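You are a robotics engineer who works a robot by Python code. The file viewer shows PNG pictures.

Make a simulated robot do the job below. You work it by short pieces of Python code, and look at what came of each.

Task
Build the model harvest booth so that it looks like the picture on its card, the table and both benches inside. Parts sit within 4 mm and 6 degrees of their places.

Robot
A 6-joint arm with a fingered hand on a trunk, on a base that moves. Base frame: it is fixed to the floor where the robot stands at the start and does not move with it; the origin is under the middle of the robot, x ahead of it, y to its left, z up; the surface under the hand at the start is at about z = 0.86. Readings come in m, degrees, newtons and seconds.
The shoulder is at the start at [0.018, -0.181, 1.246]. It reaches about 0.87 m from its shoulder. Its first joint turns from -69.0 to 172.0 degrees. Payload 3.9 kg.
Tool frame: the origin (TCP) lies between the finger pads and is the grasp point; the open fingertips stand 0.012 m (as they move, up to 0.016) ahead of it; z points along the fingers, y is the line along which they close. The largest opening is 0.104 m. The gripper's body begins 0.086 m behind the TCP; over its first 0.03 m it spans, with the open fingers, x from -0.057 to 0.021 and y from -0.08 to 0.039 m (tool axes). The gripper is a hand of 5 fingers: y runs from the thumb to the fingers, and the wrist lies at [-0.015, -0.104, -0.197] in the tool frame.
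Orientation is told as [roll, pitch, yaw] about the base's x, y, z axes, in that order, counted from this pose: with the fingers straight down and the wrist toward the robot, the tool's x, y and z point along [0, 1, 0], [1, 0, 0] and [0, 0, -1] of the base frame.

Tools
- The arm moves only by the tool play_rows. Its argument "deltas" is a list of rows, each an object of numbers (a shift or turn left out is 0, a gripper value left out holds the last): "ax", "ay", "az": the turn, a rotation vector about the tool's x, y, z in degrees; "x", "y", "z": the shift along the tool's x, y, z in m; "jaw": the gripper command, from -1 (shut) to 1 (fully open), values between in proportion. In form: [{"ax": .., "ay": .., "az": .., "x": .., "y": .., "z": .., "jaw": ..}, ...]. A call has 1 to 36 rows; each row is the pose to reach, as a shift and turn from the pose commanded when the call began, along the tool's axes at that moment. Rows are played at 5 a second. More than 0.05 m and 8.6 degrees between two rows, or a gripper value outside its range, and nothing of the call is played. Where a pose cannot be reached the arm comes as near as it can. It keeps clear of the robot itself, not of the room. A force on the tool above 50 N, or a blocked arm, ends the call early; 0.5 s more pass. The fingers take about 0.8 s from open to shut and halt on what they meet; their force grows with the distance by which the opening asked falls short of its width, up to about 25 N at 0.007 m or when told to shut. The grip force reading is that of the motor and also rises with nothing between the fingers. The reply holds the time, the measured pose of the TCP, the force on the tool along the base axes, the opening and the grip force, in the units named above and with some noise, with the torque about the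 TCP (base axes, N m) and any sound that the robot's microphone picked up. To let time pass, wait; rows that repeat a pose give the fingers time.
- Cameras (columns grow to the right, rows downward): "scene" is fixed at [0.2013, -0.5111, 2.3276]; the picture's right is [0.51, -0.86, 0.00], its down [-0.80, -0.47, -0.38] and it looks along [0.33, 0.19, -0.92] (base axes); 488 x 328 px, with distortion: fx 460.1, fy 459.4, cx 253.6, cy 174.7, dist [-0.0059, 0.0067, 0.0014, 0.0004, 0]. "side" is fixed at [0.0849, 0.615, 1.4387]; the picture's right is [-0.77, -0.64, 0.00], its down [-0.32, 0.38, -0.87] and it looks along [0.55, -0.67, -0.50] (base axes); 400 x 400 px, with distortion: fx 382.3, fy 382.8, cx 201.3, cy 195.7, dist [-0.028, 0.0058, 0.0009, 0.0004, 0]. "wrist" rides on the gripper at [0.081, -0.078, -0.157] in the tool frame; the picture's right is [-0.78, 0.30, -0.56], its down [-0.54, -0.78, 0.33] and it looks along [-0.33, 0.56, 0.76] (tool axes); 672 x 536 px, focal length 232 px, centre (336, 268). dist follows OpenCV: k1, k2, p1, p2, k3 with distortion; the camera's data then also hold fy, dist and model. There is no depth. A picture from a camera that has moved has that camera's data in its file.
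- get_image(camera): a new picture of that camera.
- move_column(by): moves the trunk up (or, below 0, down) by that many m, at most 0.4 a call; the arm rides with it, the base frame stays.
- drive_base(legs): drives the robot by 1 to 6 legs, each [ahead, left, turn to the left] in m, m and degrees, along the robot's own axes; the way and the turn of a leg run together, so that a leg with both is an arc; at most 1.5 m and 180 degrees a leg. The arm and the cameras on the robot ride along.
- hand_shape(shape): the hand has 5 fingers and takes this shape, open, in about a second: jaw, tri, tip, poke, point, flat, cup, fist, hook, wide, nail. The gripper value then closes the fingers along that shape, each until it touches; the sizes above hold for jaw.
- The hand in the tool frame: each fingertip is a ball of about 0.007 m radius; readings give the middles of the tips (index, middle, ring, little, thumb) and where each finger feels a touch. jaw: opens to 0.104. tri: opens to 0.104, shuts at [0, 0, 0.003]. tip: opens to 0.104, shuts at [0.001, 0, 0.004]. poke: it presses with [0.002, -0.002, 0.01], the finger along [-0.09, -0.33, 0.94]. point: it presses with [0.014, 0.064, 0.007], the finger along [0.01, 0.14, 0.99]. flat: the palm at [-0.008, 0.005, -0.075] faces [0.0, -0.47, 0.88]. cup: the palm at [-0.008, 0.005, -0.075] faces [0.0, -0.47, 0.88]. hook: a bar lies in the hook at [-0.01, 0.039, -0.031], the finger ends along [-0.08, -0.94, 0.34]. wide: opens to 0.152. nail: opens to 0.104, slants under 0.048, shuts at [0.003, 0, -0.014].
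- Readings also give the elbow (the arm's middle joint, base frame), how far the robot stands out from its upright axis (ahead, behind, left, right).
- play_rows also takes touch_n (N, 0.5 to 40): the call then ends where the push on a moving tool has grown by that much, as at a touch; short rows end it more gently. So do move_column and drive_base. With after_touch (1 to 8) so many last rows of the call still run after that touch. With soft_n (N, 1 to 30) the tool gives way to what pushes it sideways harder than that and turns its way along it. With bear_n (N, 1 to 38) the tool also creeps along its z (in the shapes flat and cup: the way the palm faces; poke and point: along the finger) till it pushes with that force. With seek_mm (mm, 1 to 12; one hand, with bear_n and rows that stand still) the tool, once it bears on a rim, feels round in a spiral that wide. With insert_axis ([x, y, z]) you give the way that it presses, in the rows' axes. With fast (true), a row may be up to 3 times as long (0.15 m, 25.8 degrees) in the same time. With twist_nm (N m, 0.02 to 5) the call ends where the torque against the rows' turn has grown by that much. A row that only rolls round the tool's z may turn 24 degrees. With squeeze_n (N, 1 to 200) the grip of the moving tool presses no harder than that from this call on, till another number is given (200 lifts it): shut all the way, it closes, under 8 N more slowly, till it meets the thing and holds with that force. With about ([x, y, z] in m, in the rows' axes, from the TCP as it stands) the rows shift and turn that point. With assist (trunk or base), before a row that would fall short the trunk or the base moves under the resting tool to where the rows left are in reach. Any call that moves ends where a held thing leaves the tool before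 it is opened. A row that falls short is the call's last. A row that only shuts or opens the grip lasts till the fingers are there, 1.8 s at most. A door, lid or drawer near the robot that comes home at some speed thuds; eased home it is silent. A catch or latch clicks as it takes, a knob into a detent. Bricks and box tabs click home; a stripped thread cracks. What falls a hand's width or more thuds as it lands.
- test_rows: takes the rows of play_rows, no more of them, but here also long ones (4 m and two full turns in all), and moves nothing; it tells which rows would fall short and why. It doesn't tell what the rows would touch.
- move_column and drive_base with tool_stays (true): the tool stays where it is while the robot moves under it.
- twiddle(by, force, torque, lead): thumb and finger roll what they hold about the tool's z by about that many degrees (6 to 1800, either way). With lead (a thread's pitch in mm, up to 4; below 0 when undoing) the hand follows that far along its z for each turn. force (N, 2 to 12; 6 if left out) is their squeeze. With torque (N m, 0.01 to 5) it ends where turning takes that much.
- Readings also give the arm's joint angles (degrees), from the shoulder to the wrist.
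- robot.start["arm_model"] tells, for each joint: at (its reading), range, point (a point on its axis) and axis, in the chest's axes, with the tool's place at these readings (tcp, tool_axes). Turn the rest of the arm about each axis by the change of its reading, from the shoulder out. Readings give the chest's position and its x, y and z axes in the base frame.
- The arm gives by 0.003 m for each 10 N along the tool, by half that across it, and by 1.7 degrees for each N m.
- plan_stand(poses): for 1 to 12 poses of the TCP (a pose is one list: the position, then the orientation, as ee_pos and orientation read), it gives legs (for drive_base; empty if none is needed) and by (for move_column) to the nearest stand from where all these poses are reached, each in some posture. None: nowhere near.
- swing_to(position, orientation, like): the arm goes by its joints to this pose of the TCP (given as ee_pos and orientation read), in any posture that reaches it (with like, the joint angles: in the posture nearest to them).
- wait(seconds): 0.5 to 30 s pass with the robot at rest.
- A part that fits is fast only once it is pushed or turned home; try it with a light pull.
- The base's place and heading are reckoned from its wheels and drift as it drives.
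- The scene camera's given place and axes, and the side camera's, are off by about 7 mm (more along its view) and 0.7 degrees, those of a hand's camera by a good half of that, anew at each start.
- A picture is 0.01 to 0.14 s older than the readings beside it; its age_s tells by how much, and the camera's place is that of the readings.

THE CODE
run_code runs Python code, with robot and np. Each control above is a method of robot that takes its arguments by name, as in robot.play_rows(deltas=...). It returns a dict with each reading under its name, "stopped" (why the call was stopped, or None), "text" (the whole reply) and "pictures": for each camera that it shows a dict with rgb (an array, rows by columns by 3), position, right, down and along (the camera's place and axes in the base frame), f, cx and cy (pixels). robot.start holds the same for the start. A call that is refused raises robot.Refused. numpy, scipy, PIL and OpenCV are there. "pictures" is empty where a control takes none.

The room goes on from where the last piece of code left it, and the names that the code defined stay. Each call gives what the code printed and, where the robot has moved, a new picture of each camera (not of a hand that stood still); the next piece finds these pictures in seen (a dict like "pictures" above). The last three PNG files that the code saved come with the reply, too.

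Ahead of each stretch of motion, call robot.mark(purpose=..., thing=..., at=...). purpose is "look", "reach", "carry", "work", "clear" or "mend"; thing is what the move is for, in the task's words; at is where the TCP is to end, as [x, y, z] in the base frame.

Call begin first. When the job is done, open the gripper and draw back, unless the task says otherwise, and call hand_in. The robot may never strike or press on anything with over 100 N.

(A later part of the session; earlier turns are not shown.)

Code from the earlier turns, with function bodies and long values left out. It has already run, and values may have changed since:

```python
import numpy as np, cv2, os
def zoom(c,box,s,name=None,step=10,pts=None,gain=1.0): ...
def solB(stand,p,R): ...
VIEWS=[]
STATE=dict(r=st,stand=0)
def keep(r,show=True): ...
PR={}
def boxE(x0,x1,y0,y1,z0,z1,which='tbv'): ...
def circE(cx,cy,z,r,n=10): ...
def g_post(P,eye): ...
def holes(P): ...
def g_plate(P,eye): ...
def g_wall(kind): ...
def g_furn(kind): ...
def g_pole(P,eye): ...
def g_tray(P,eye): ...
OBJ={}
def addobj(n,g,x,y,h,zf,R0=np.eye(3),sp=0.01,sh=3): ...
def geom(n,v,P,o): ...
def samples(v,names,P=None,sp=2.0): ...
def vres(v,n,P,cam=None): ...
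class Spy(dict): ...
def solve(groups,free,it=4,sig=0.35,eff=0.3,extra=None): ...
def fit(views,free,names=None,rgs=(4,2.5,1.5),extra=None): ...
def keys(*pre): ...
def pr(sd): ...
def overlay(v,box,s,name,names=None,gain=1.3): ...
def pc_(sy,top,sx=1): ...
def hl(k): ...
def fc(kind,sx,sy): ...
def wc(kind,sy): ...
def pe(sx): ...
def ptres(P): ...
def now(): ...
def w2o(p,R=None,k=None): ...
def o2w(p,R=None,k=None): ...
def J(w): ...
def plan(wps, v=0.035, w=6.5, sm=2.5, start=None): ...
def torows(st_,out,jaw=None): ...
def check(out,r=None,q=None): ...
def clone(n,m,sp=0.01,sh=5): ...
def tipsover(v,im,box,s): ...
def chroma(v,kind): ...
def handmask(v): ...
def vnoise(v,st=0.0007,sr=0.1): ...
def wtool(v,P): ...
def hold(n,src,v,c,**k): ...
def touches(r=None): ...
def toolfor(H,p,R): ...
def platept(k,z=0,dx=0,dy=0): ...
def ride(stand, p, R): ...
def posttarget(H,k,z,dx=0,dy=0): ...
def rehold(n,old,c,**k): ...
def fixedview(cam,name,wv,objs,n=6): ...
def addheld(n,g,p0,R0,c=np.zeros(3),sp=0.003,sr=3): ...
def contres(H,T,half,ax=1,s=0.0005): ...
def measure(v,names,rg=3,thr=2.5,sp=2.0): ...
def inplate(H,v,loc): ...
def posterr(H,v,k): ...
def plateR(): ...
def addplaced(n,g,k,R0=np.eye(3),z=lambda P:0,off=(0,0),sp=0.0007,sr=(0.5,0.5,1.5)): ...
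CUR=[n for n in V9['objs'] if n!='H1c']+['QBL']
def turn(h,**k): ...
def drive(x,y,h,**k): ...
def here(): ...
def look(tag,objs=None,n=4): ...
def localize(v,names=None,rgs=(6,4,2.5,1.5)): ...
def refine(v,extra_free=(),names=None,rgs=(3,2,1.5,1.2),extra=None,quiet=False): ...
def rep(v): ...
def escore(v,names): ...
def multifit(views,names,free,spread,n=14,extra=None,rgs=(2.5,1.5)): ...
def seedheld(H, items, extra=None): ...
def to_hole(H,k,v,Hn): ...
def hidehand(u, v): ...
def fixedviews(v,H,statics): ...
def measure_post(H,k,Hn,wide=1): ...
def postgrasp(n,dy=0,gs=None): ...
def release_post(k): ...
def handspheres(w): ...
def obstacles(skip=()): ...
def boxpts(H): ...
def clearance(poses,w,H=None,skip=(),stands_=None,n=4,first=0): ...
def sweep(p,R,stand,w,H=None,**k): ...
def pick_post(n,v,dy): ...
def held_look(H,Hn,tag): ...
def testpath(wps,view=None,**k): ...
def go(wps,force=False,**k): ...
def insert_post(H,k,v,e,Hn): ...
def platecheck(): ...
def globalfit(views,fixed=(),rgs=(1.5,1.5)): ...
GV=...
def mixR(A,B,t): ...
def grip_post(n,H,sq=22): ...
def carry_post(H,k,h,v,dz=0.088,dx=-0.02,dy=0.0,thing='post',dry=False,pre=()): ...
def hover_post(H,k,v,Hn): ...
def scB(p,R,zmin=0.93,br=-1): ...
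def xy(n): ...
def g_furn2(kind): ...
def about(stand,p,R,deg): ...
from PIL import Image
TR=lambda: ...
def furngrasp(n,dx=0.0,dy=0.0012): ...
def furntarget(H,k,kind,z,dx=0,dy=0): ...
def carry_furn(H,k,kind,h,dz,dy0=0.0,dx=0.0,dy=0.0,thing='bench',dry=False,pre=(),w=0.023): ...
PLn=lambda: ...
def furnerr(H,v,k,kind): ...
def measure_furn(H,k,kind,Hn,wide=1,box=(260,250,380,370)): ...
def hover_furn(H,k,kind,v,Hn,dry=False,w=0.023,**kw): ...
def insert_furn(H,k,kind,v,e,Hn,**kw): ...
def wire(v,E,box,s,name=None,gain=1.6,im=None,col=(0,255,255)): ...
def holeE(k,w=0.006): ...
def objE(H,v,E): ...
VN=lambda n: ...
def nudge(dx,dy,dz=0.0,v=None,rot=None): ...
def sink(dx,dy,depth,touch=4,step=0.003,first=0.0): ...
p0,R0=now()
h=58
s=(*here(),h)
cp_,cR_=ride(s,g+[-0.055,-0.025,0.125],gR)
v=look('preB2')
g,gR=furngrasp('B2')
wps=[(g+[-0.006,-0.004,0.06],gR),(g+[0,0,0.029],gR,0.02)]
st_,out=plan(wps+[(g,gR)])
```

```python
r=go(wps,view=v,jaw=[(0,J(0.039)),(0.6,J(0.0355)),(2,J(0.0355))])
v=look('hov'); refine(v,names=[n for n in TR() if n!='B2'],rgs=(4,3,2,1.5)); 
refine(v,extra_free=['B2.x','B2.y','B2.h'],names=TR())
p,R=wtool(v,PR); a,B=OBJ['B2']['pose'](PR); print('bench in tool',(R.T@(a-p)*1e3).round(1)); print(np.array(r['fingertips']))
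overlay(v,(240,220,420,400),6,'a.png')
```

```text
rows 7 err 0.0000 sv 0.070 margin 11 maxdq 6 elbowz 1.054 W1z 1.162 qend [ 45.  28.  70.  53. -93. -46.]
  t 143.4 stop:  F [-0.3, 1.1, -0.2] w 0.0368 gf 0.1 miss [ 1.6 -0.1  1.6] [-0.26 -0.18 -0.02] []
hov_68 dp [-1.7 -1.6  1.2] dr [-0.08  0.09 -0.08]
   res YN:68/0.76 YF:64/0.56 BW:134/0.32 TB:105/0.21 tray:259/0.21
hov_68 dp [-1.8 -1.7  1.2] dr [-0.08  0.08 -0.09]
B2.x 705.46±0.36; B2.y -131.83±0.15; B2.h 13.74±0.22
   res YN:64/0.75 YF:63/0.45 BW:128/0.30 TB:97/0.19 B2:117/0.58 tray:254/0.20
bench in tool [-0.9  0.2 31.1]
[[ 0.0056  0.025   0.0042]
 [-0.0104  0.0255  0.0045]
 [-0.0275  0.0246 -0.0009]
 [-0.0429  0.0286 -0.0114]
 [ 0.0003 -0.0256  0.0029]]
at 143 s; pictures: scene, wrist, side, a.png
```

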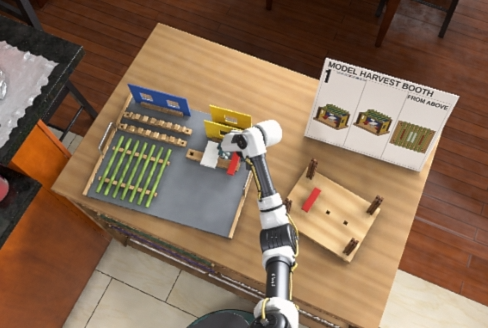

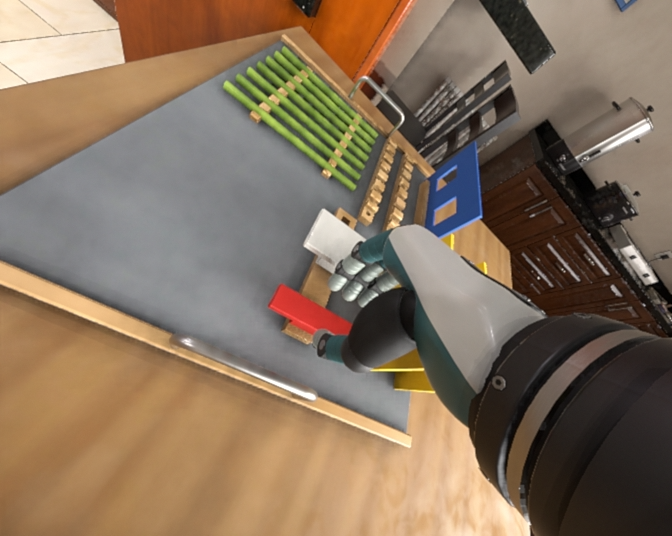

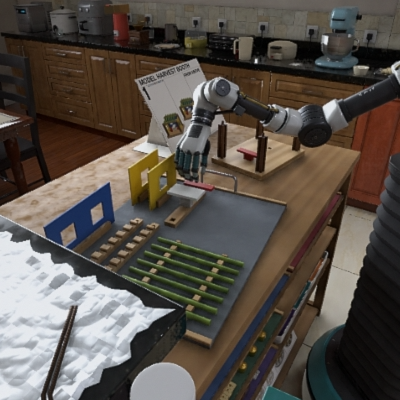

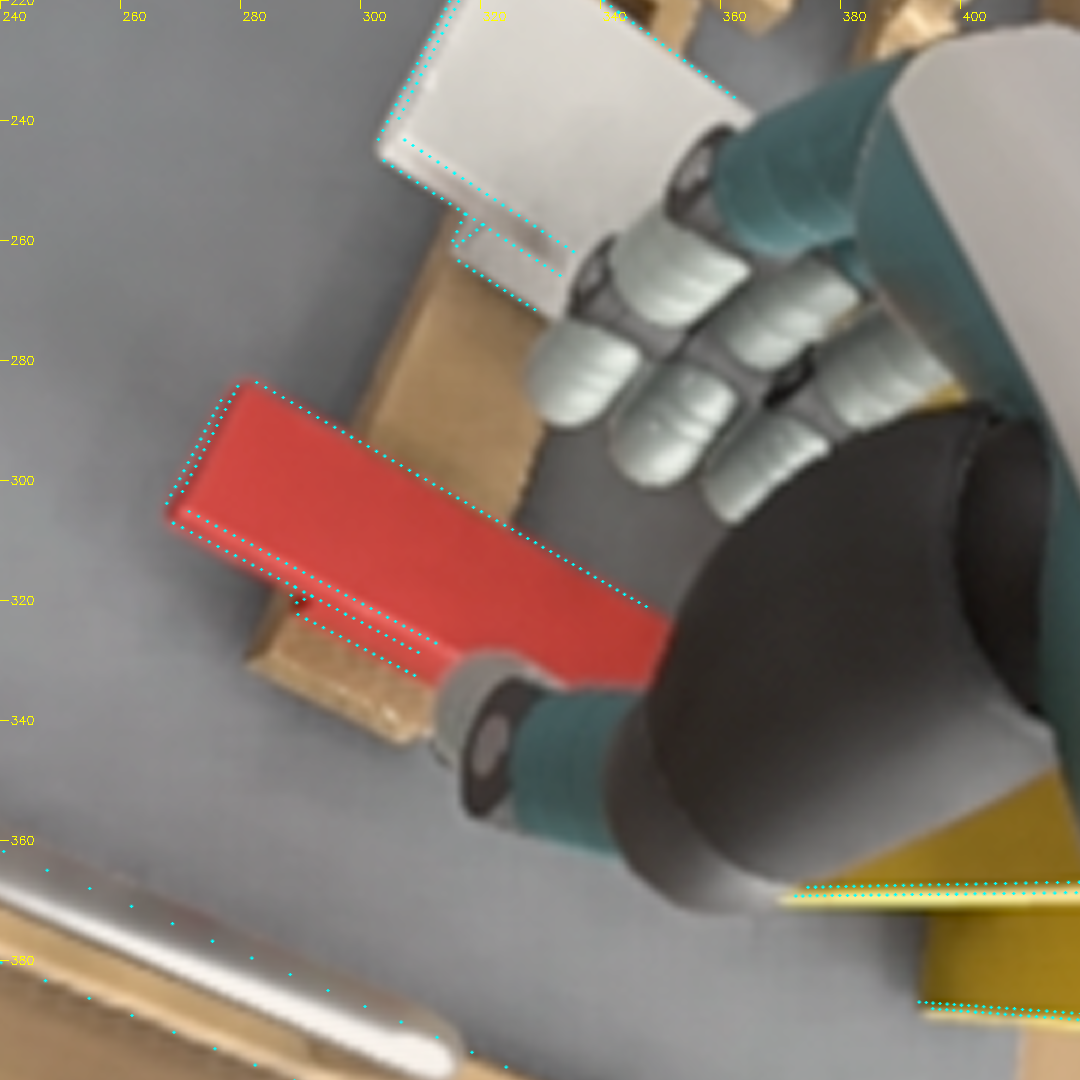

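```python
GV.append(v)
def grip_furn(n,H,v,dy=0.002,kind='ben',sq=14):
    g,gR=furngrasp(n,dy=dy)
    r=go([(g+[0,0,0.022],gR,0.005),(g,gR,0.005)],sm=1,view=v,touch_n=3)
    print(touches()); assert r['stopped'] is None
    v=look('low'); refine(v,names=TR(),quiet=True); p,R=wtool(v,PR); a,B=OBJ[n]['pose'](PR); e=R.T@(a-p); print('part in tool',(e*1e3).round(1)); GV.append(v)
    assert abs(e[2]+0.0006)<0.002
    c=dict(jaw=-1,y=float(np.clip(e[1]+0.0023,-0.003,0.003)),z=float(e[2]+0.0003))
    r=keep(robot.play_rows(deltas=[c,c],squeeze_n=sq),False); STATE['pred']=None; T=touches(); print('grip',r['gripper_width'],r['grasp_force'],r['ft_force'],T)
    CUR.remove(n); v=look('grip'); refine(v,names=TR(),quiet=True)
    hold(H,n,v,np.array([0,0,-0.004])); v['objs'].append(H)
    multifit([v],[H],keys(H),dict(x=.001,y=.0015,z=.0007,rx=3,ry=1,rz=1.5),extra=contres(H,T,0)); rep(v)
    overlay(v,(240,230,400,390),7,'a.png',names=[H],gain=1.5); return v
v=grip_furn('B2','HC',v)
```

```text
rows 8 err 0.0000 sv 0.069 margin 22 maxdq 1 elbowz 1.047 W1z 1.135 qend [ 44.  27.  68.  52. -90. -49.]
  t 145.5 stop:  F [-0.1, 0.0, 0.4] w 0.0368 gf 0.0 miss [ 1.   2.1 -1.2] [ 0.27  0.26 -0.18] []
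[None, None, None, None, None]
low_69 dp [-1.2 -1.9  0.9] dr [-0.1  -0.13 -0.1 ]
part in tool [-0.2 -2.2 -0.9]
grip 0.0189 13.6 [0.5, 0.5, -0.3] [[0.0054, 0.0105, 0.0036], [-0.011, 0.0091, 0.0035], [-0.0276, 0.0072, 0.0009], None, [0.0001, -0.014, 0.0026]]
grip_70 dp [-1.  -2.3  1.1] dr [-0.12 -0.08 -0.13]
   score 3.56 HC.x -0.27±0.31; HC.rx -1.70±0.58; HC.y -0.70±0.36; HC.ry 0.33±0.97; HC.z -1.16±0.88; HC.rz 5.82±0.70
   res YN:113/0.74 YF:81/0.67 BW:142/0.40 TB:102/0.27 tray:254/0.36 HC:79/0.23
at 147 s; pictures: scene, wrist, side, a.png
```

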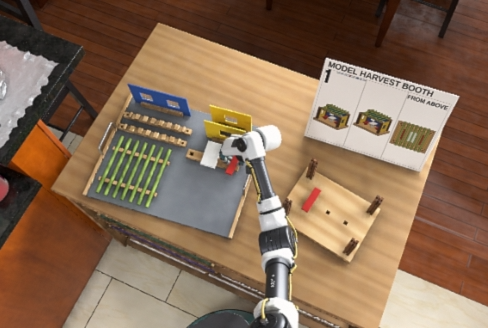

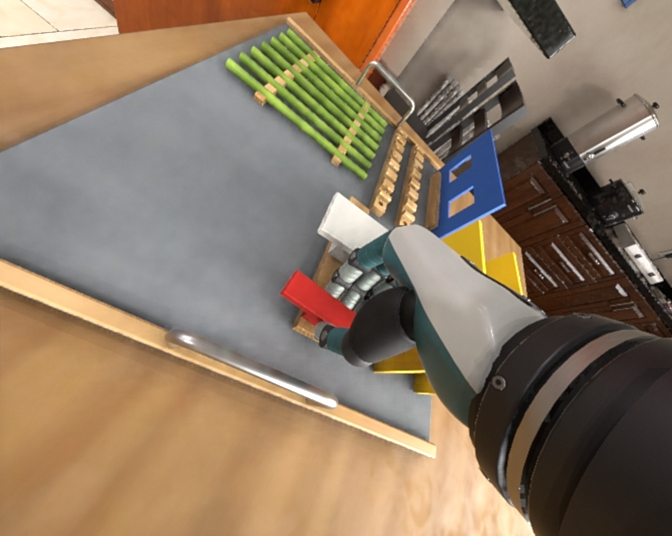

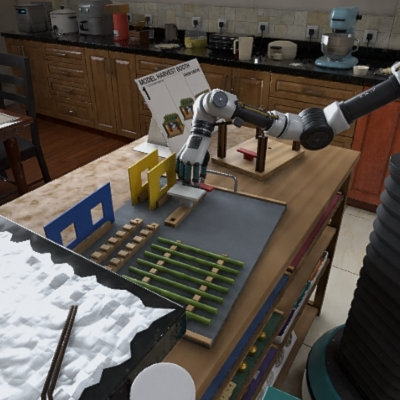

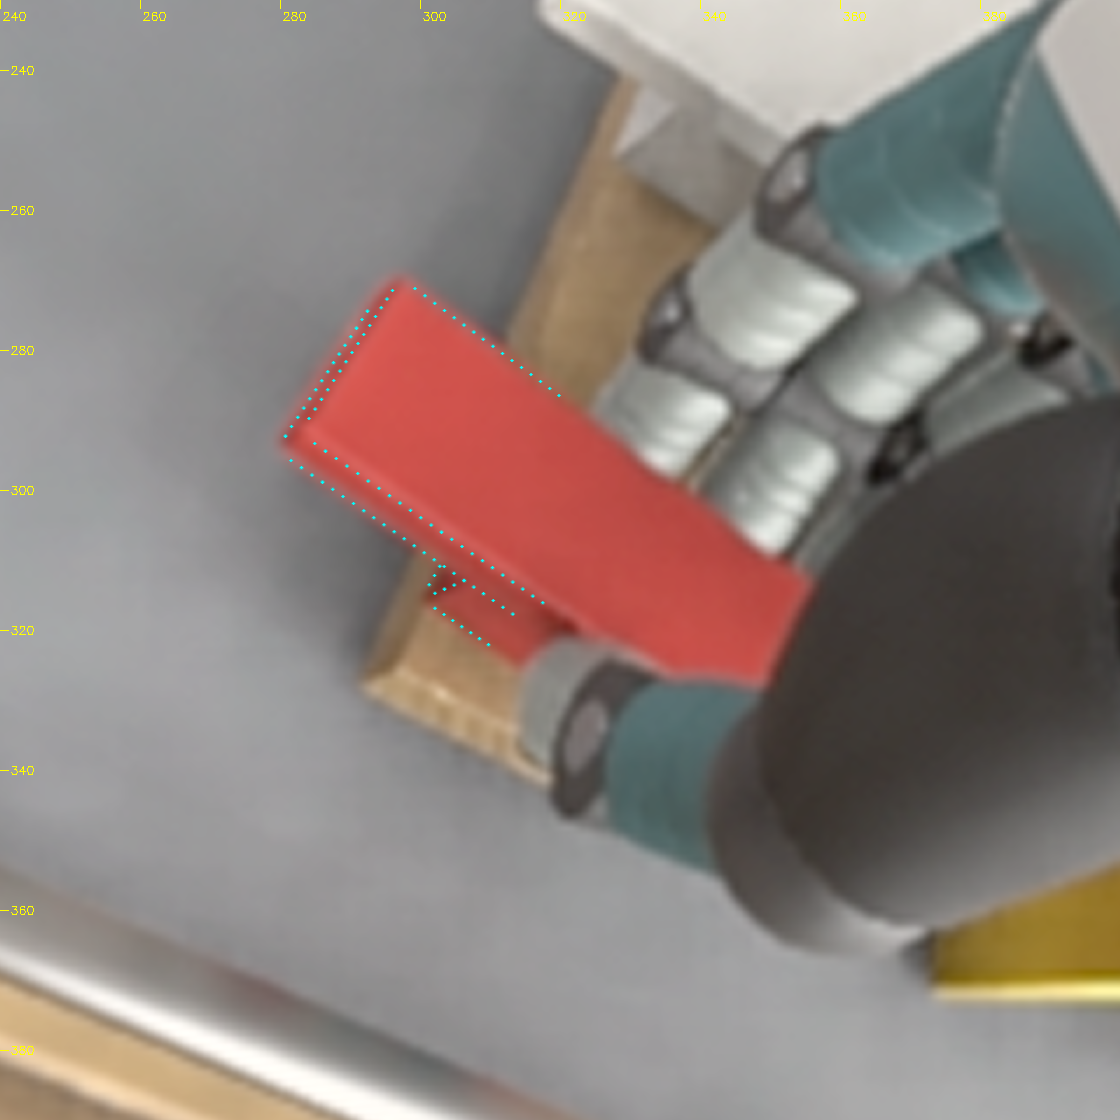

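```python
for h in (22,26,30,34):
    s=(*here(),h); print(h,solB(s,*furntarget('HC','MR','ben',0)),'\n   ',solB(s,*furntarget('HC','MR','ben',0.12)))
for h,dz in ((28,0.125),(30,0.13)):
    print('--',h,dz)
    try: carry_furn('HC','MR','ben',h,dz,dry=True)
    except Exception as e: print(e)
```

```text
22 (array([  40.4122,   27.7957,    0.    ,   74.3134,   60.1241, -104.4117,  -64.8245]), np.float64(0.07128894713308111), np.float64(10.588337294821415)) 
    None
26 (array([  35.0584,   35.029 ,    0.    ,   78.8563,   66.9378, -101.325 ,  -61.3506]), np.float64(0.07029558047955707), np.float64(13.674981622924903)) 
    (array([  44.5878,   39.0347,    0.    ,   85.7063,   73.6292, -112.111 ,  -49.3616]), np.float64(0.06899680836391531), np.float64(2.88896215789174))
30 (array([ 28.7319,  43.124 ,   0.    ,  82.7843,  74.4768, -96.4144, -58.3337]), np.float64(0.06609804303415333), np.float64(18.585587347461626)) 
    (array([  38.4341,   48.4978,    0.    ,   89.2369,   81.6819, -106.344 ,  -46.7161]), np.float64(0.0619071777443176), np.float64(8.65598500942238))
34 (array([ 20.8672,  52.3936,   0.    ,  86.0864,  83.0474, -89.1868, -56.1501]), np.float64(0.05829121062896493), np.float64(25.813208433988734)) 
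    (array([ 30.0696,  59.9124,   0.    ,  92.1389,  91.1041, -97.538 , -45.3957]), np.float64(0.04992052293527954), np.float64(17.461963920356922))
-- 28 0.125
(array([  42.2872,   43.6573,    0.    ,   87.6147,   77.7354, -110.0327,  -47.5018]), np.float64(0.06591135994240546), np.float64(4.96727619759794)) (array([ 32.0468,  38.9554,   0.    ,  80.8894,  70.6011, -99.1225, -59.7719]), np.float64(0.0686152342561941), np.float64(15.877458248282124))
   clear: hand-TB 22mm@3, hand-YN 30mm@3, hand-handleR 35mm@3, held-TB 36mm@3
   base gap 0.034   clear: held-QFL 30mm@10, held-QBL 37mm@12, held-QFR 43mm@24, held-QBR 44mm@24
rows 10 err 0.0001 sv 0.065 margin 5 maxdq 7 elbowz 1.049 W1z 1.135 qend [  42.   44.   87.   78. -110.  -47.]
every row is in reach
-- 30 0.13
(array([  39.6481,   48.6467,    0.    ,   89.3602,   82.0574, -107.3783,  -45.8925]), np.float64(0.06179711186014363), np.float64(7.621714122220027)) (array([ 28.7319,  43.124 ,   0.    ,  82.7843,  74.4768, -96.4144, -58.3337]), np.float64(0.06609804303415333), np.float64(18.585587347461626))
   clear: hand-TB 25mm@3, hand-YN 32mm@3, hand-handleR 37mm@3, held-handleR 38mm@5
   base gap 0.034   clear: held-QFL 32mm@9, held-QBL 40mm@11, held-QFR 46mm@24, held-QBR 47mm@24
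rows 10 err 0.0000 sv 0.061 margin 8 maxdq 7 elbowz 1.049 W1z 1.135 qend [  40.   49.   89.   83. -107.  -46.]
every row is in reach
at 147 s; pictures: scene, wrist, side
```

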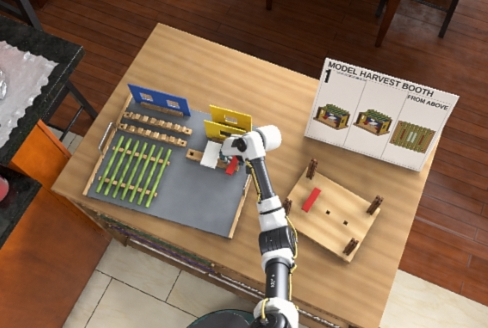

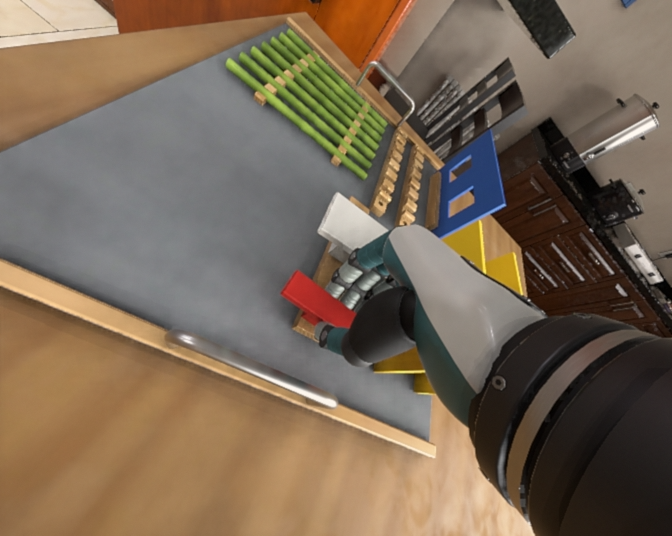

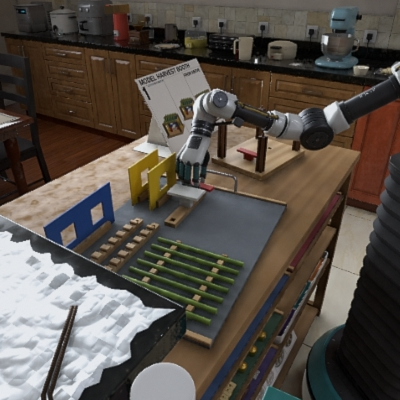

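```python
def g_furnH(kind):
    def g(P,eye):
        a,b,t=P[kind+'.L']/2,P[kind+'.W']/2,P[kind+'.t']; c,d,H=P[kind+'.pl']/2,P[kind+'.pw']/2,P[kind+'.H']; w=0.0057
        E=[[(-a,b,0),(a,b,0)],[(-a,-b,-t),(a,-b,-t)],[(-a,-b,-t),(-a,b,-t)],[(-a,-b,0),(-a,b,0)],[(-c,-d,-H),(c,-d,-H)],[(-c,-d,-H),(-c,d,-H)]]
        if kind=='tab': E+=[[(-a,-b,0),(a,-b,0)],[(-c,-d,-H),(-c,-d,-t)]]
        return E,[(-a,a,-b,b,-t,0),(-c,c,-d,d,-H,-t),(-w,w,-w,w,-H-0.011,-H)]
    return g
OBJ['HC']['g']=g_furnH('ben')
u=carry_furn('HC','MR','ben',30,0.125)
u['objs']=list(CUR); refine(u,names=['tray','TB','plate','QFL','QBL','QB1'],quiet=False)
rehold('HC2','HC',np.array([0,0,-0.004]),sp=0.002,sr=5); u['objs'].append('HC2')
multifit([u],['HC2'],keys('HC2'),dict(x=.001,y=.001,z=.001,rx=4,ry=2,rz=3),n=20,extra=contres('HC2',touches(),0)); rep(u)
overlay(u,(260,250,380,370),9,'b.png',names=['HC2'],gain=1.6)
turn(30)
v=look('pl',CUR+['HC2']); localize(v,PLn())
fit([v,u],keys('HC2'),names=['HC2'],rgs=(2,1.5,1.2),extra=contres('HC2',touches(),0)); pr({k:0 for k in keys('HC2')}); rep(v)
overlay(v,(200,200,480,480),4,'a.png',gain=1.3); hover_furn('HC2','MR','ben',v,'HC3',dry=True)
```

```text
(array([  39.033 ,   48.579 ,    0.    ,   89.3089,   81.8793, -106.8553,  -46.2985]), np.float64(0.06184657880529965), np.float64(8.144709368076732)) (array([ 28.7319,  43.124 ,   0.    ,  82.7843,  74.4768, -96.4144, -58.3337]), np.float64(0.06609804303415333), np.float64(18.585587347461626))
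   clear: hand-TB 25mm@3, hand-YN 32mm@3, held-handleR 36mm@5, hand-handleR 37mm@3
   base gap 0.034   clear: held-QFL 30mm@9, held-QBL 37mm@11, held-QFR 43mm@24, held-QBR 44mm@24
rows 10 err 0.0000 sv 0.061 margin 8 maxdq 7 elbowz 1.049 W1z 1.135 qend [  39.   49.   89.   82. -107.  -46.]
every row is in reach
None [-1.1, 0.0, -0.6] [[0.0055, 0.01, 0.0042], [-0.0104, 0.0084, 0.0039], [-0.0271, 0.0065, 0.0002], None, [0.0, -0.0152, 0.0028]]
car_71 dp [-1.   0.7 -1.4] dr [-0.13  0.12  0.01]
   res tray:249/0.30 TB:1/0.96 plate:80/0.26 QFL:45/0.52 QBL:84/0.76 QB1:210/0.31
   score 4.77 HC2.x 0.16±0.27; HC2.rx 4.78±0.94; HC2.y -0.07±0.32; HC2.ry -2.40±0.92; HC2.z 0.68±0.76; HC2.rz 2.82±0.81
   res tray:249/0.30 TB:1/0.96 plate:80/0.26 QFL:45/0.52 QBL:84/0.76 QB1:210/0.31 HC2:62/0.12
stopped: None | clock=151.5 ee_pos=[0.7097, -0.5642, 1.0306] orient=[1.9, 1.5, 91.6] ft_for=[0.3, 0.1, 0.3] torque=[-0.01, 0.0, -0.02] grippe=0.0164 grasp_=13.8 joint=[39.0, 49.0, 0.0, 90.2, 82.0, -106.9, -45.3] robot=[0.0945, -0.4469, 30.1]
    touch: [[0.0063, 0.0098, 0.0044], [-0.01, 0.009, 0.0038], [-0.0279, 0.0074, -0.0003], -, [0.0002, -0.0148, 0.0034]]
st13.x -3.02±1.10; st13.y 11.54±1.01; st13.h 1.13±0.10; v_pl_72.z 0.27±0.14
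   res plate:176/0.10 TB:73/0.18 tray:273/0.17 QBR:218/0.35 QFL:223/0.15 QFR:81/0.47 QB1:70/0.39
HC2.x 0.00±0.00; HC2.rx 4.35±0.00; HC2.y 0.06±0.00; HC2.ry -2.88±0.00; HC2.z 0.93±0.00; HC2.rz 2.32±0.00
   res plate:176/0.10 TB:73/0.18 tray:273/0.17 QBR:218/0.35 QFL:223/0.15 QFR:81/0.47 QB1:70/0.39 HC2:63/0.41
   clear: held-tabletop 5mm@7, hand-QBR 9mm@7, hand-tabletop 30mm@7, held-QFR 33mm@1, held-QBR 35mm@1, hand-QFR 45mm@7
rows 8 err 0.0000 sv 0.061 margin 8 maxdq 4 elbowz 1.053 W1z 1.134 qend [ 33.  43.  75.  79. -99. -63.]
at 152 s; pictures: scene, wrist, side, b.png, a.png
```

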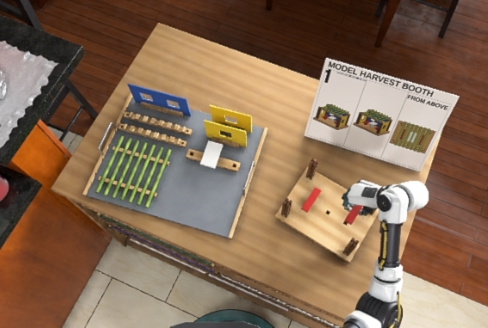

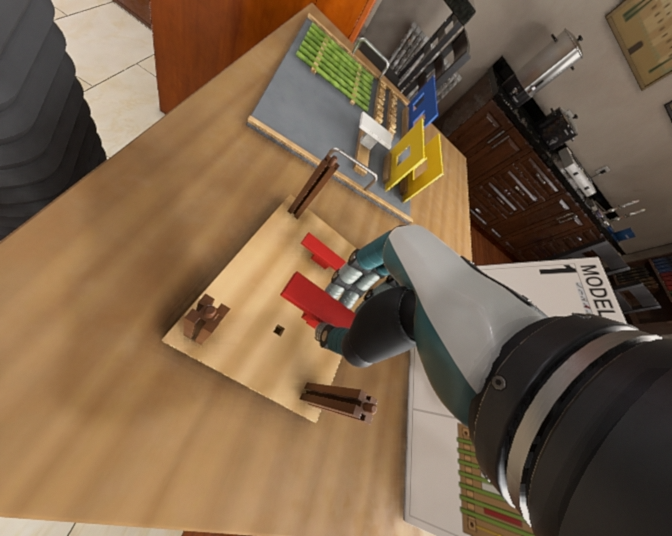

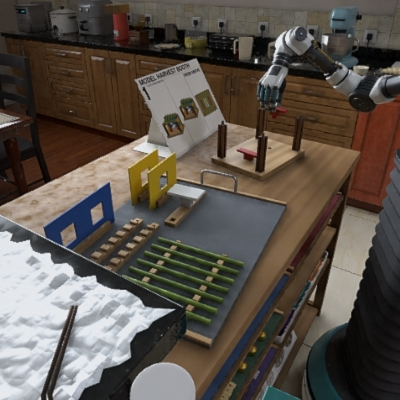

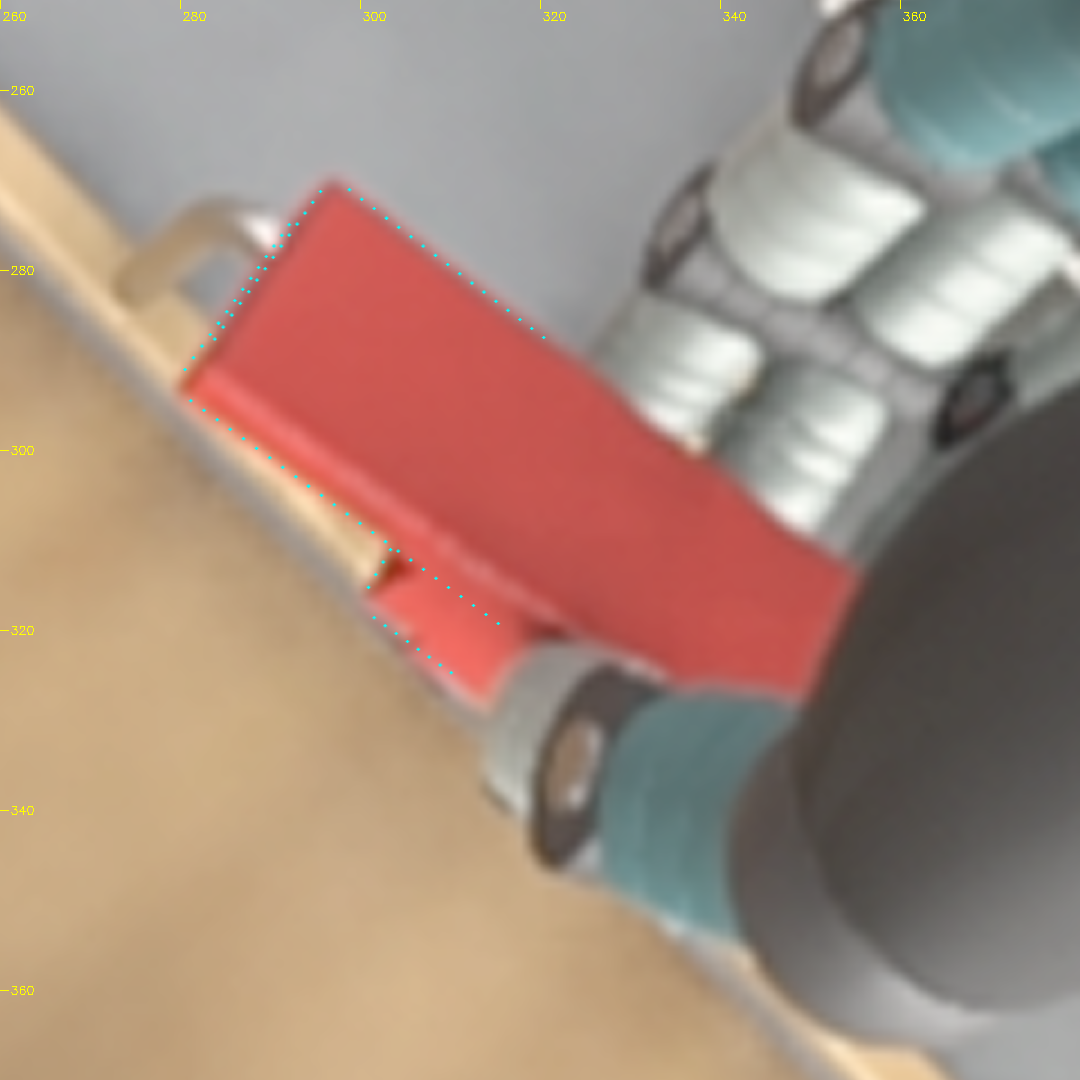

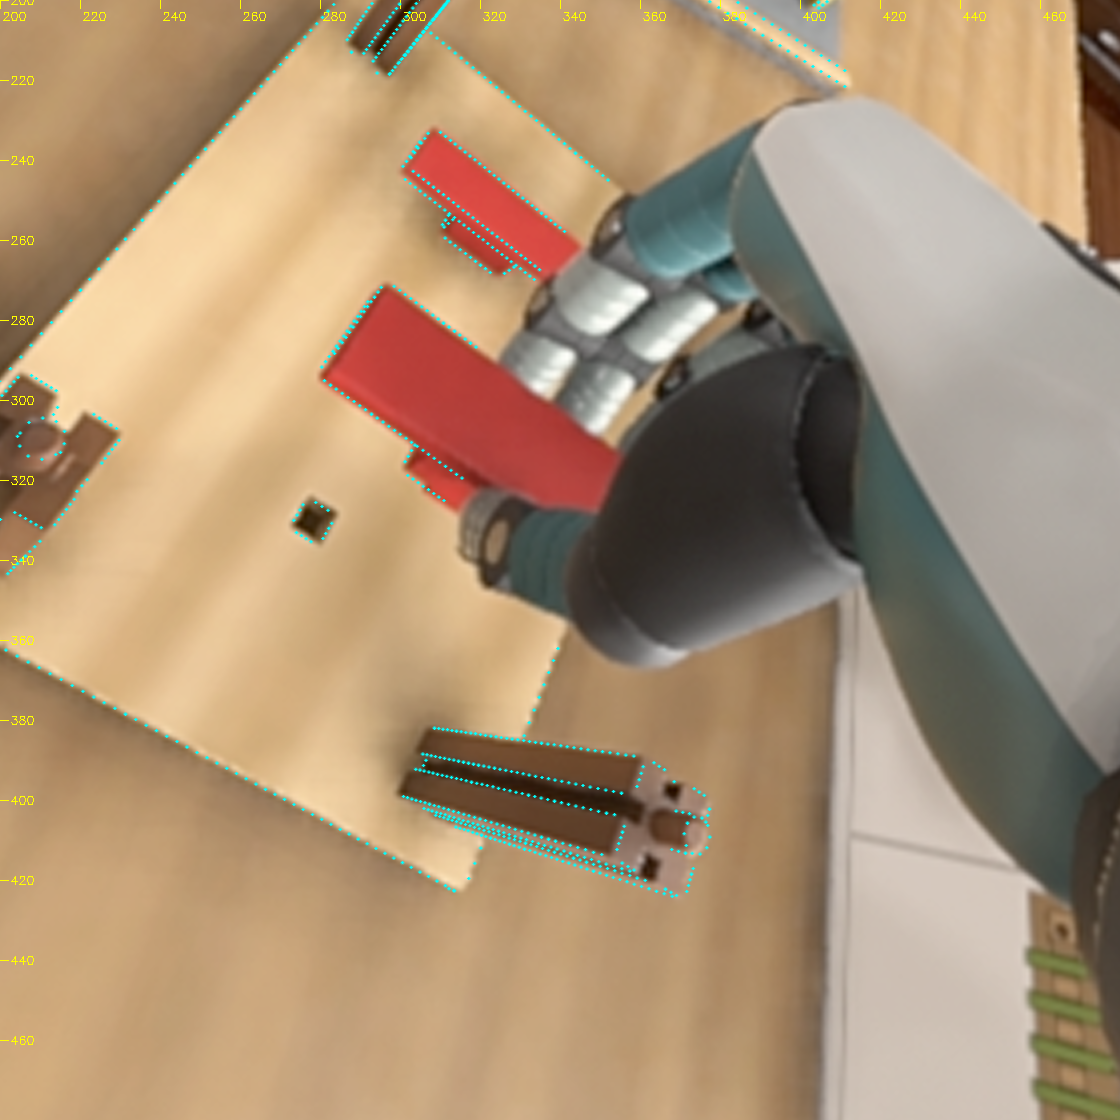

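```python
def g_furnH(kind):
    def g(P,eye):
        a,b,t=P[kind+'.L']/2,P[kind+'.W']/2,P[kind+'.t']; c,d,H=P[kind+'.pl']/2,P[kind+'.pw']/2,P[kind+'.H']; w=0.0057
        E=[[(-a,b,0),(a,b,0)],[(-a,-b,-t),(a,-b,-t)],[(-a,-b,-t),(-a,b,-t)],[(-a,-b,0),(-a,b,0)],[(-c,-d,-H),(-w-0.002,-d,-H)],[(-c,-d,-H),(-c,d,-H)],[(-w,-w,-H-0.011),(w,-w,-H-0.011)]]
        if kind=='tab': E+=[[(-a,-b,0),(a,-b,0)],[(-c,-d,-H),(-c,-d,-t)]]
        return E,[(-a,a,-b,b,-t,0),(-c,c,-d,d,-H,-t),(-w,w,-w,w,-H-0.011,-H)]
    return g
OBJ['HC2']['g']=g_furnH('ben')
fit([v],keys('HC2'),names=['HC2'],rgs=(2,1.5,1.2),extra=contres('HC2',touches(),0)); pr({k:0 for k in keys('HC2')}); rep(v)
v,e=hover_furn('HC2','MR','ben',v,'HC3')
def closeup(v,H,k,kind,box=(292,302,328,338),name='b.png'):
    H_=PR[kind+'.H']; ten=boxE(-.0057,.0057,-.0057,.0057,-H_-0.011,-H_,'bv'); ped=boxE(-PR[kind+'.pl']/2,PR[kind+'.pl']/2,-PR[kind+'.pw']/2,PR[kind+'.pw']/2,-H_,-0.0076,'bv')
    a=wire(v,holeE(k),box,16); a=wire(v,objE(H,v,ten),box,16,im=a,col=(255,255,0)); a=wire(v,objE(H,v,ped),box,16,im=a,col=(0,255,0))
    Image.fromarray(np.hstack([a,zoom(v,box,16,gain=1.6)])).save(name)
closeup(v,'HC3','MR','ben')
```

```text
HC2.x -0.30±0.00; HC2.rx 2.11±0.00; HC2.y 0.36±0.00; HC2.ry -4.56±0.00; HC2.z 1.66±0.00; HC2.rz 2.36±0.00
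   res plate:176/0.10 TB:73/0.18 tray:273/0.17 QBR:218/0.35 QFL:223/0.15 QFR:81/0.47 QB1:70/0.39 HC2:62/0.15
   clear: held-tabletop 5mm@7, hand-QBR 9mm@7, hand-tabletop 31mm@7, held-QFR 34mm@1, held-QBR 35mm@1, hand-QFR 48mm@7
rows 8 err 0.0000 sv 0.061 margin 8 maxdq 4 elbowz 1.053 W1z 1.137 qend [  35.   41.   73.   75. -102.  -62.]
rows 8 err 0.0001 sv 0.061 margin 8 maxdq 4 elbowz 1.058 W1z 1.152 qend [  36.   42.   75.   76. -103.  -60.]
  t 153.6 stop:  F [0.5, 0.6, 0.5] w 0.0168 gf 14.1 miss [ 0.   1.6 -0.1] [ 0.01 -0.29  0.19] []
ov_73 dp [ 0.5 -0.4  0.5] dr [-0.02  0.28  0.03]
   score 4.78 HC3.x -0.17±0.26; HC3.rx 4.67±0.77; HC3.y -0.24±0.32; HC3.ry 1.58±0.94; HC3.z -0.98±0.73; HC3.rz -0.28±0.82
   res plate:153/0.22 QBL:183/0.30 QBR:368/0.14 QFL:353/0.62 QFR:328/0.21 QB1:73/0.42 HC3:61/0.08
tip err mm [ 0.3  -1.85  6.49] top err [ 0.87  1.37 17.35] rot [-4.79  0.9   1.05]
[[0.006, 0.0106, 0.0041], [-0.0117, 0.0077, 0.004], [-0.0271, 0.0065, -0.0002], None, [-0.0001, -0.0152, 0.0034]]
at 154 s; pictures: scene, wrist, side, a.png, b.png
```

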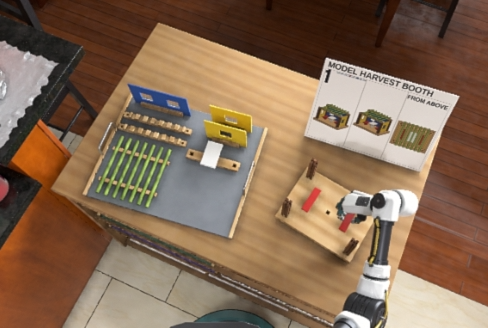

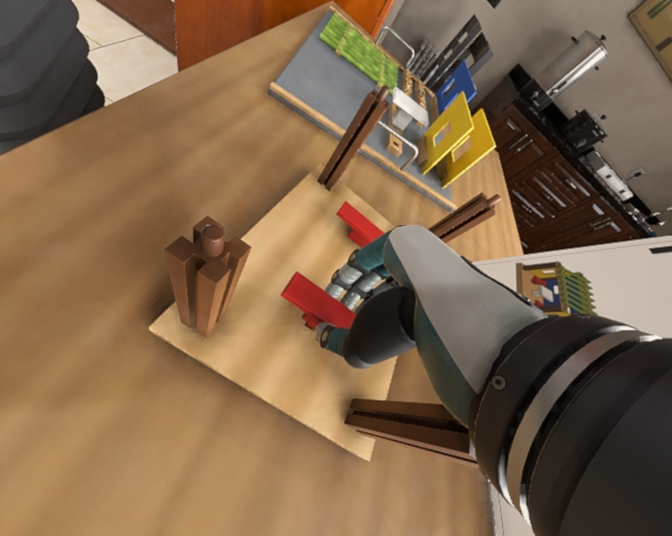

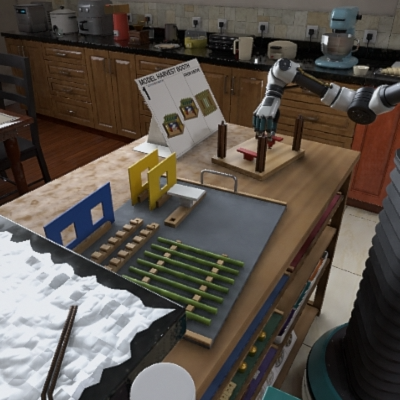

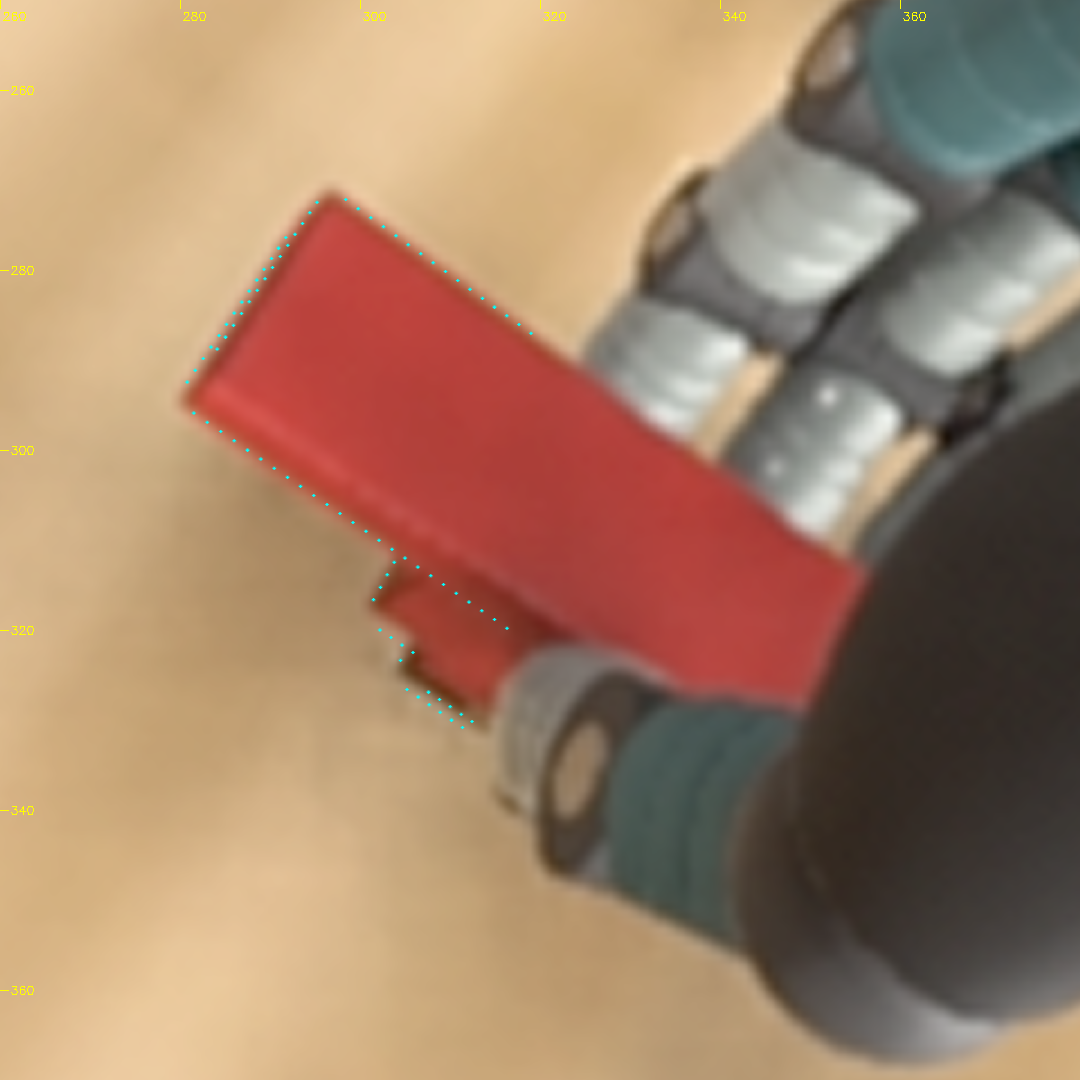

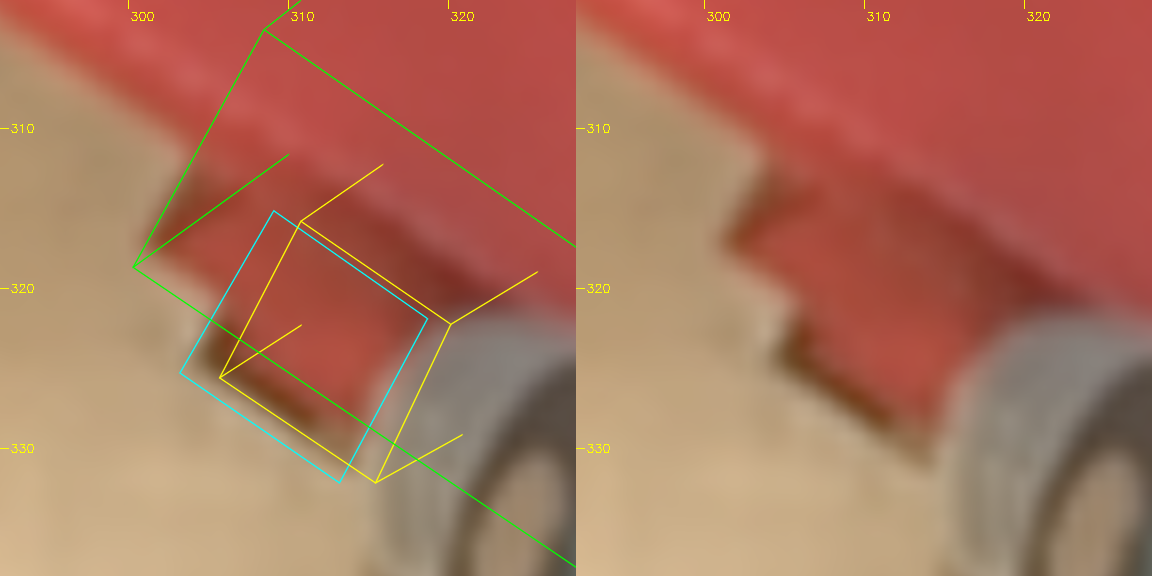

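```python
pv=[x for x in VIEWS if x['name'].startswith('pl_')][-1]
refine(v,names=['plate','QBR','QFR'],quiet=False)
box=(290,296,326,336)
def tenE(kind):
    H_=PR[kind+'.H']; return boxE(-.0057,.0057,-.0057,.0057,-H_-0.011,-H_,'bv'),boxE(-PR[kind+'.pl']/2,PR[kind+'.pl']/2,-PR[kind+'.pw']/2,PR[kind+'.pw']/2,-H_,-0.0076,'bv')
ten,ped=tenE('ben')
a=wire(pv,objE('HC2',pv,ten),box,14,col=(255,255,0)); a=wire(pv,objE('HC2',pv,ped),box,14,im=a,col=(0,255,0))
b=wire(v,objE('HC2',v,ten),box,14,col=(255,255,0)); b=wire(v,objE('HC2',v,ped),box,14,im=b,col=(0,255,0)); b=wire(v,holeE('MR'),box,14,im=b)
Image.fromarray(np.vstack([np.hstack([a,b]),np.hstack([zoom(pv,box,14,gain=1.6),zoom(v,box,14,gain=1.6)])])).save('a.png')
furnerr('HC2',v,'MR','ben'); print(PR.get('plate.hw'),[k for k in PR if k.startswith('plate') or k.startswith('hole')])
```

```text
ov_73 dp [ 0.6 -0.3  0.4] dr [ 0.02  0.31 -0.05]
   res QBL:183/0.30 QFL:353/0.63 QB1:73/0.39 HC3:61/0.08 plate:153/0.25 QBR:365/0.15 QFR:327/0.20
tip err mm [0.49 1.33 5.32] top err [ 0.5   1.31 16.32] rot [0.03 0.02 0.14]
0.011857546112774791 ['plate.hx', 'plate.hy', 'plate.m', 'plate.Lx', 'plate.Ly', 'plate.t', 'plate.hw', 'plate.x', 'plate.y', 'plate.h']
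at 154 s; pictures: a.png
```

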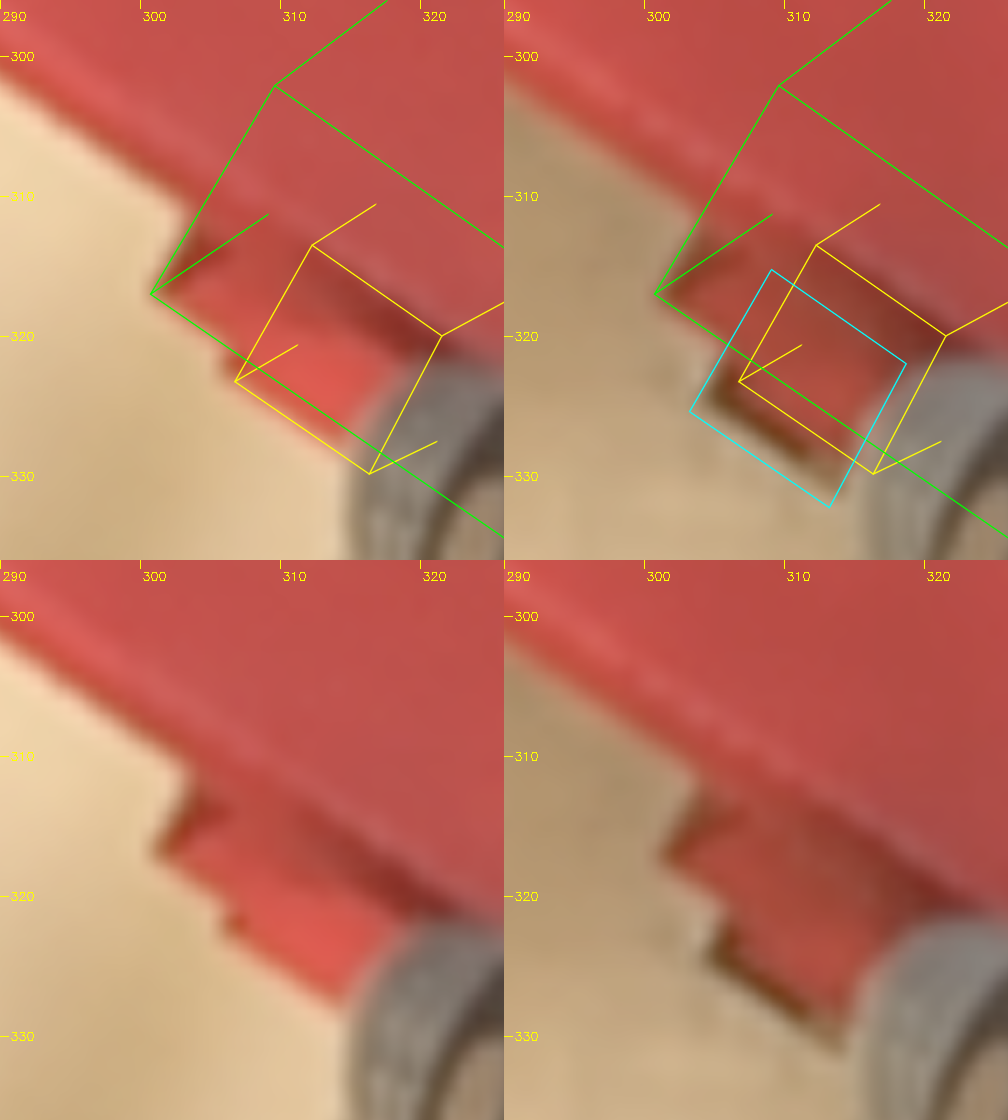

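```python
sink(0.3,0.0,0.0045,touch=3,step=0.00225,first=0.0)
v=look('ov',CUR+['HC2']); refine(v,names=['plate','QBR','QFR'],quiet=True); furnerr('HC2',v,'MR','ben')
b=wire(v,objE('HC2',v,ten),box,16,col=(255,255,0)); b=wire(v,objE('HC2',v,ped),box,16,im=b,col=(0,255,0)); b=wire(v,holeE('MR'),box,16,im=b)
Image.fromarray(np.hstack([b,zoom(v,box,16,gain=1.6)])).save('a.png')
```

```text
t 154.7  [-0.1, -0.4, -0.1] dz -4.5
ov_74 dp [ 1.3 -0.3  0.1] dr [ 0.03  0.25 -0.05]
tip err mm [1.11 1.46 0.56] top err [ 1.12  1.44 11.56] rot [0.03 0.02 0.14]
at 155 s; pictures: scene, wrist, side, a.png
```

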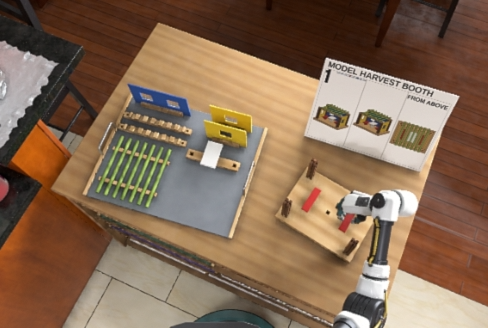

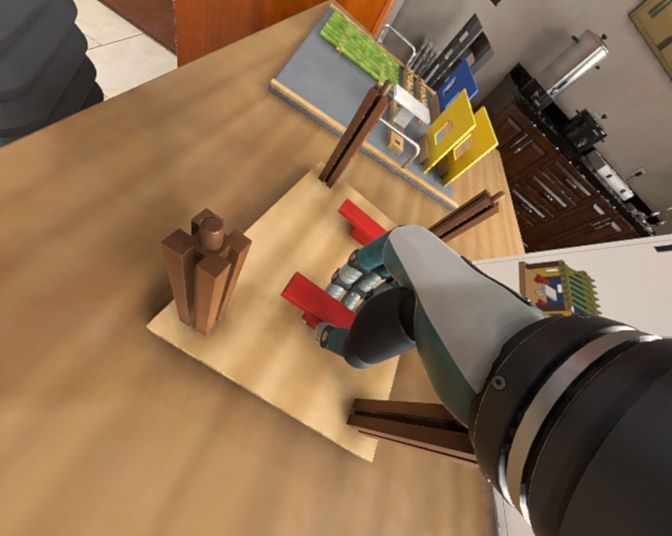

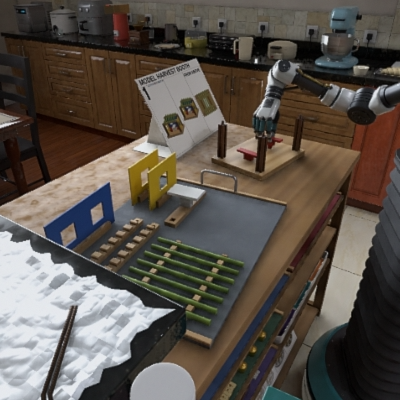

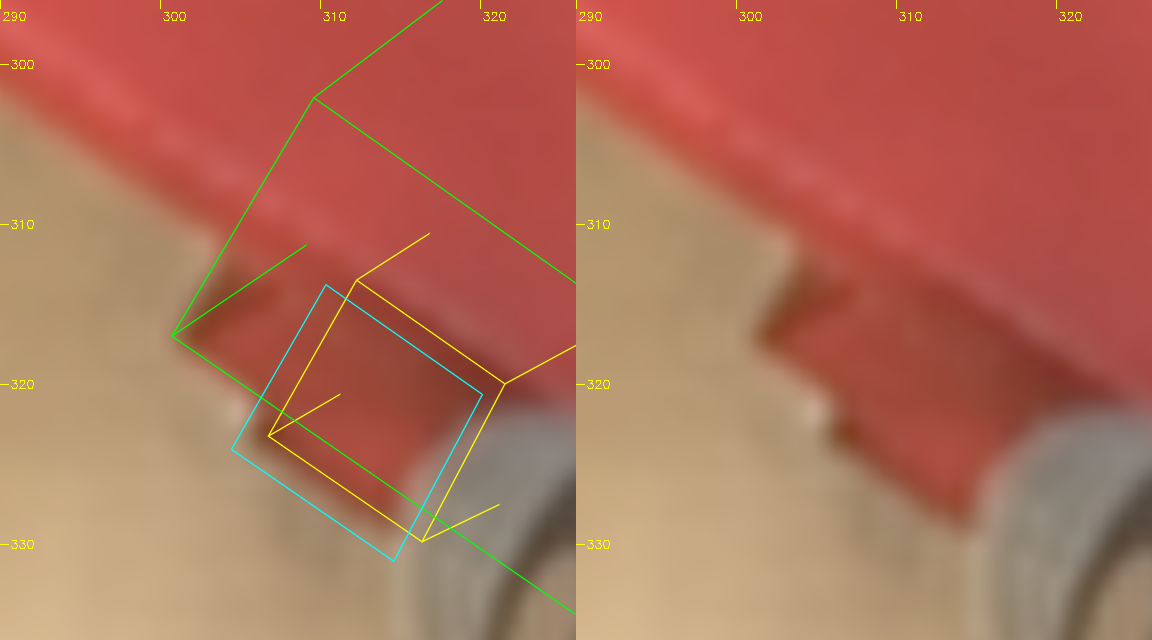

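```python
sink(-0.2,-0.2,0.019,first=0.001)
v=look('ov',CUR+['HC2']); refine(v,names=['plate','QBR','QFR'],quiet=True); furnerr('HC2',v,'MR','ben')
b=wire(v,objE('HC2',v,ten),box,16,col=(255,255,0)); b=wire(v,objE('HC2',v,ped),box,16,im=b,col=(0,255,0)); b=wire(v,holeE('MR'),box,16,im=b)
Image.fromarray(np.hstack([b,zoom(v,box,16,gain=1.6)])).save('a.png')
```

```text
t 156.6 stopped in row 7: the force on the tool changed by as much a [0.8, 2.3, 1.7] dz -12.0
ov_75 dp [ 1.1 -0.4 -0.6] dr [ 0.1   0.26 -0.04]
tip err mm [  0.49   1.06 -12.15] top err [ 0.47  0.97 -1.15] rot [ 0.12 -0.03  0.06]
at 157 s; pictures: scene, wrist, side, a.png
```

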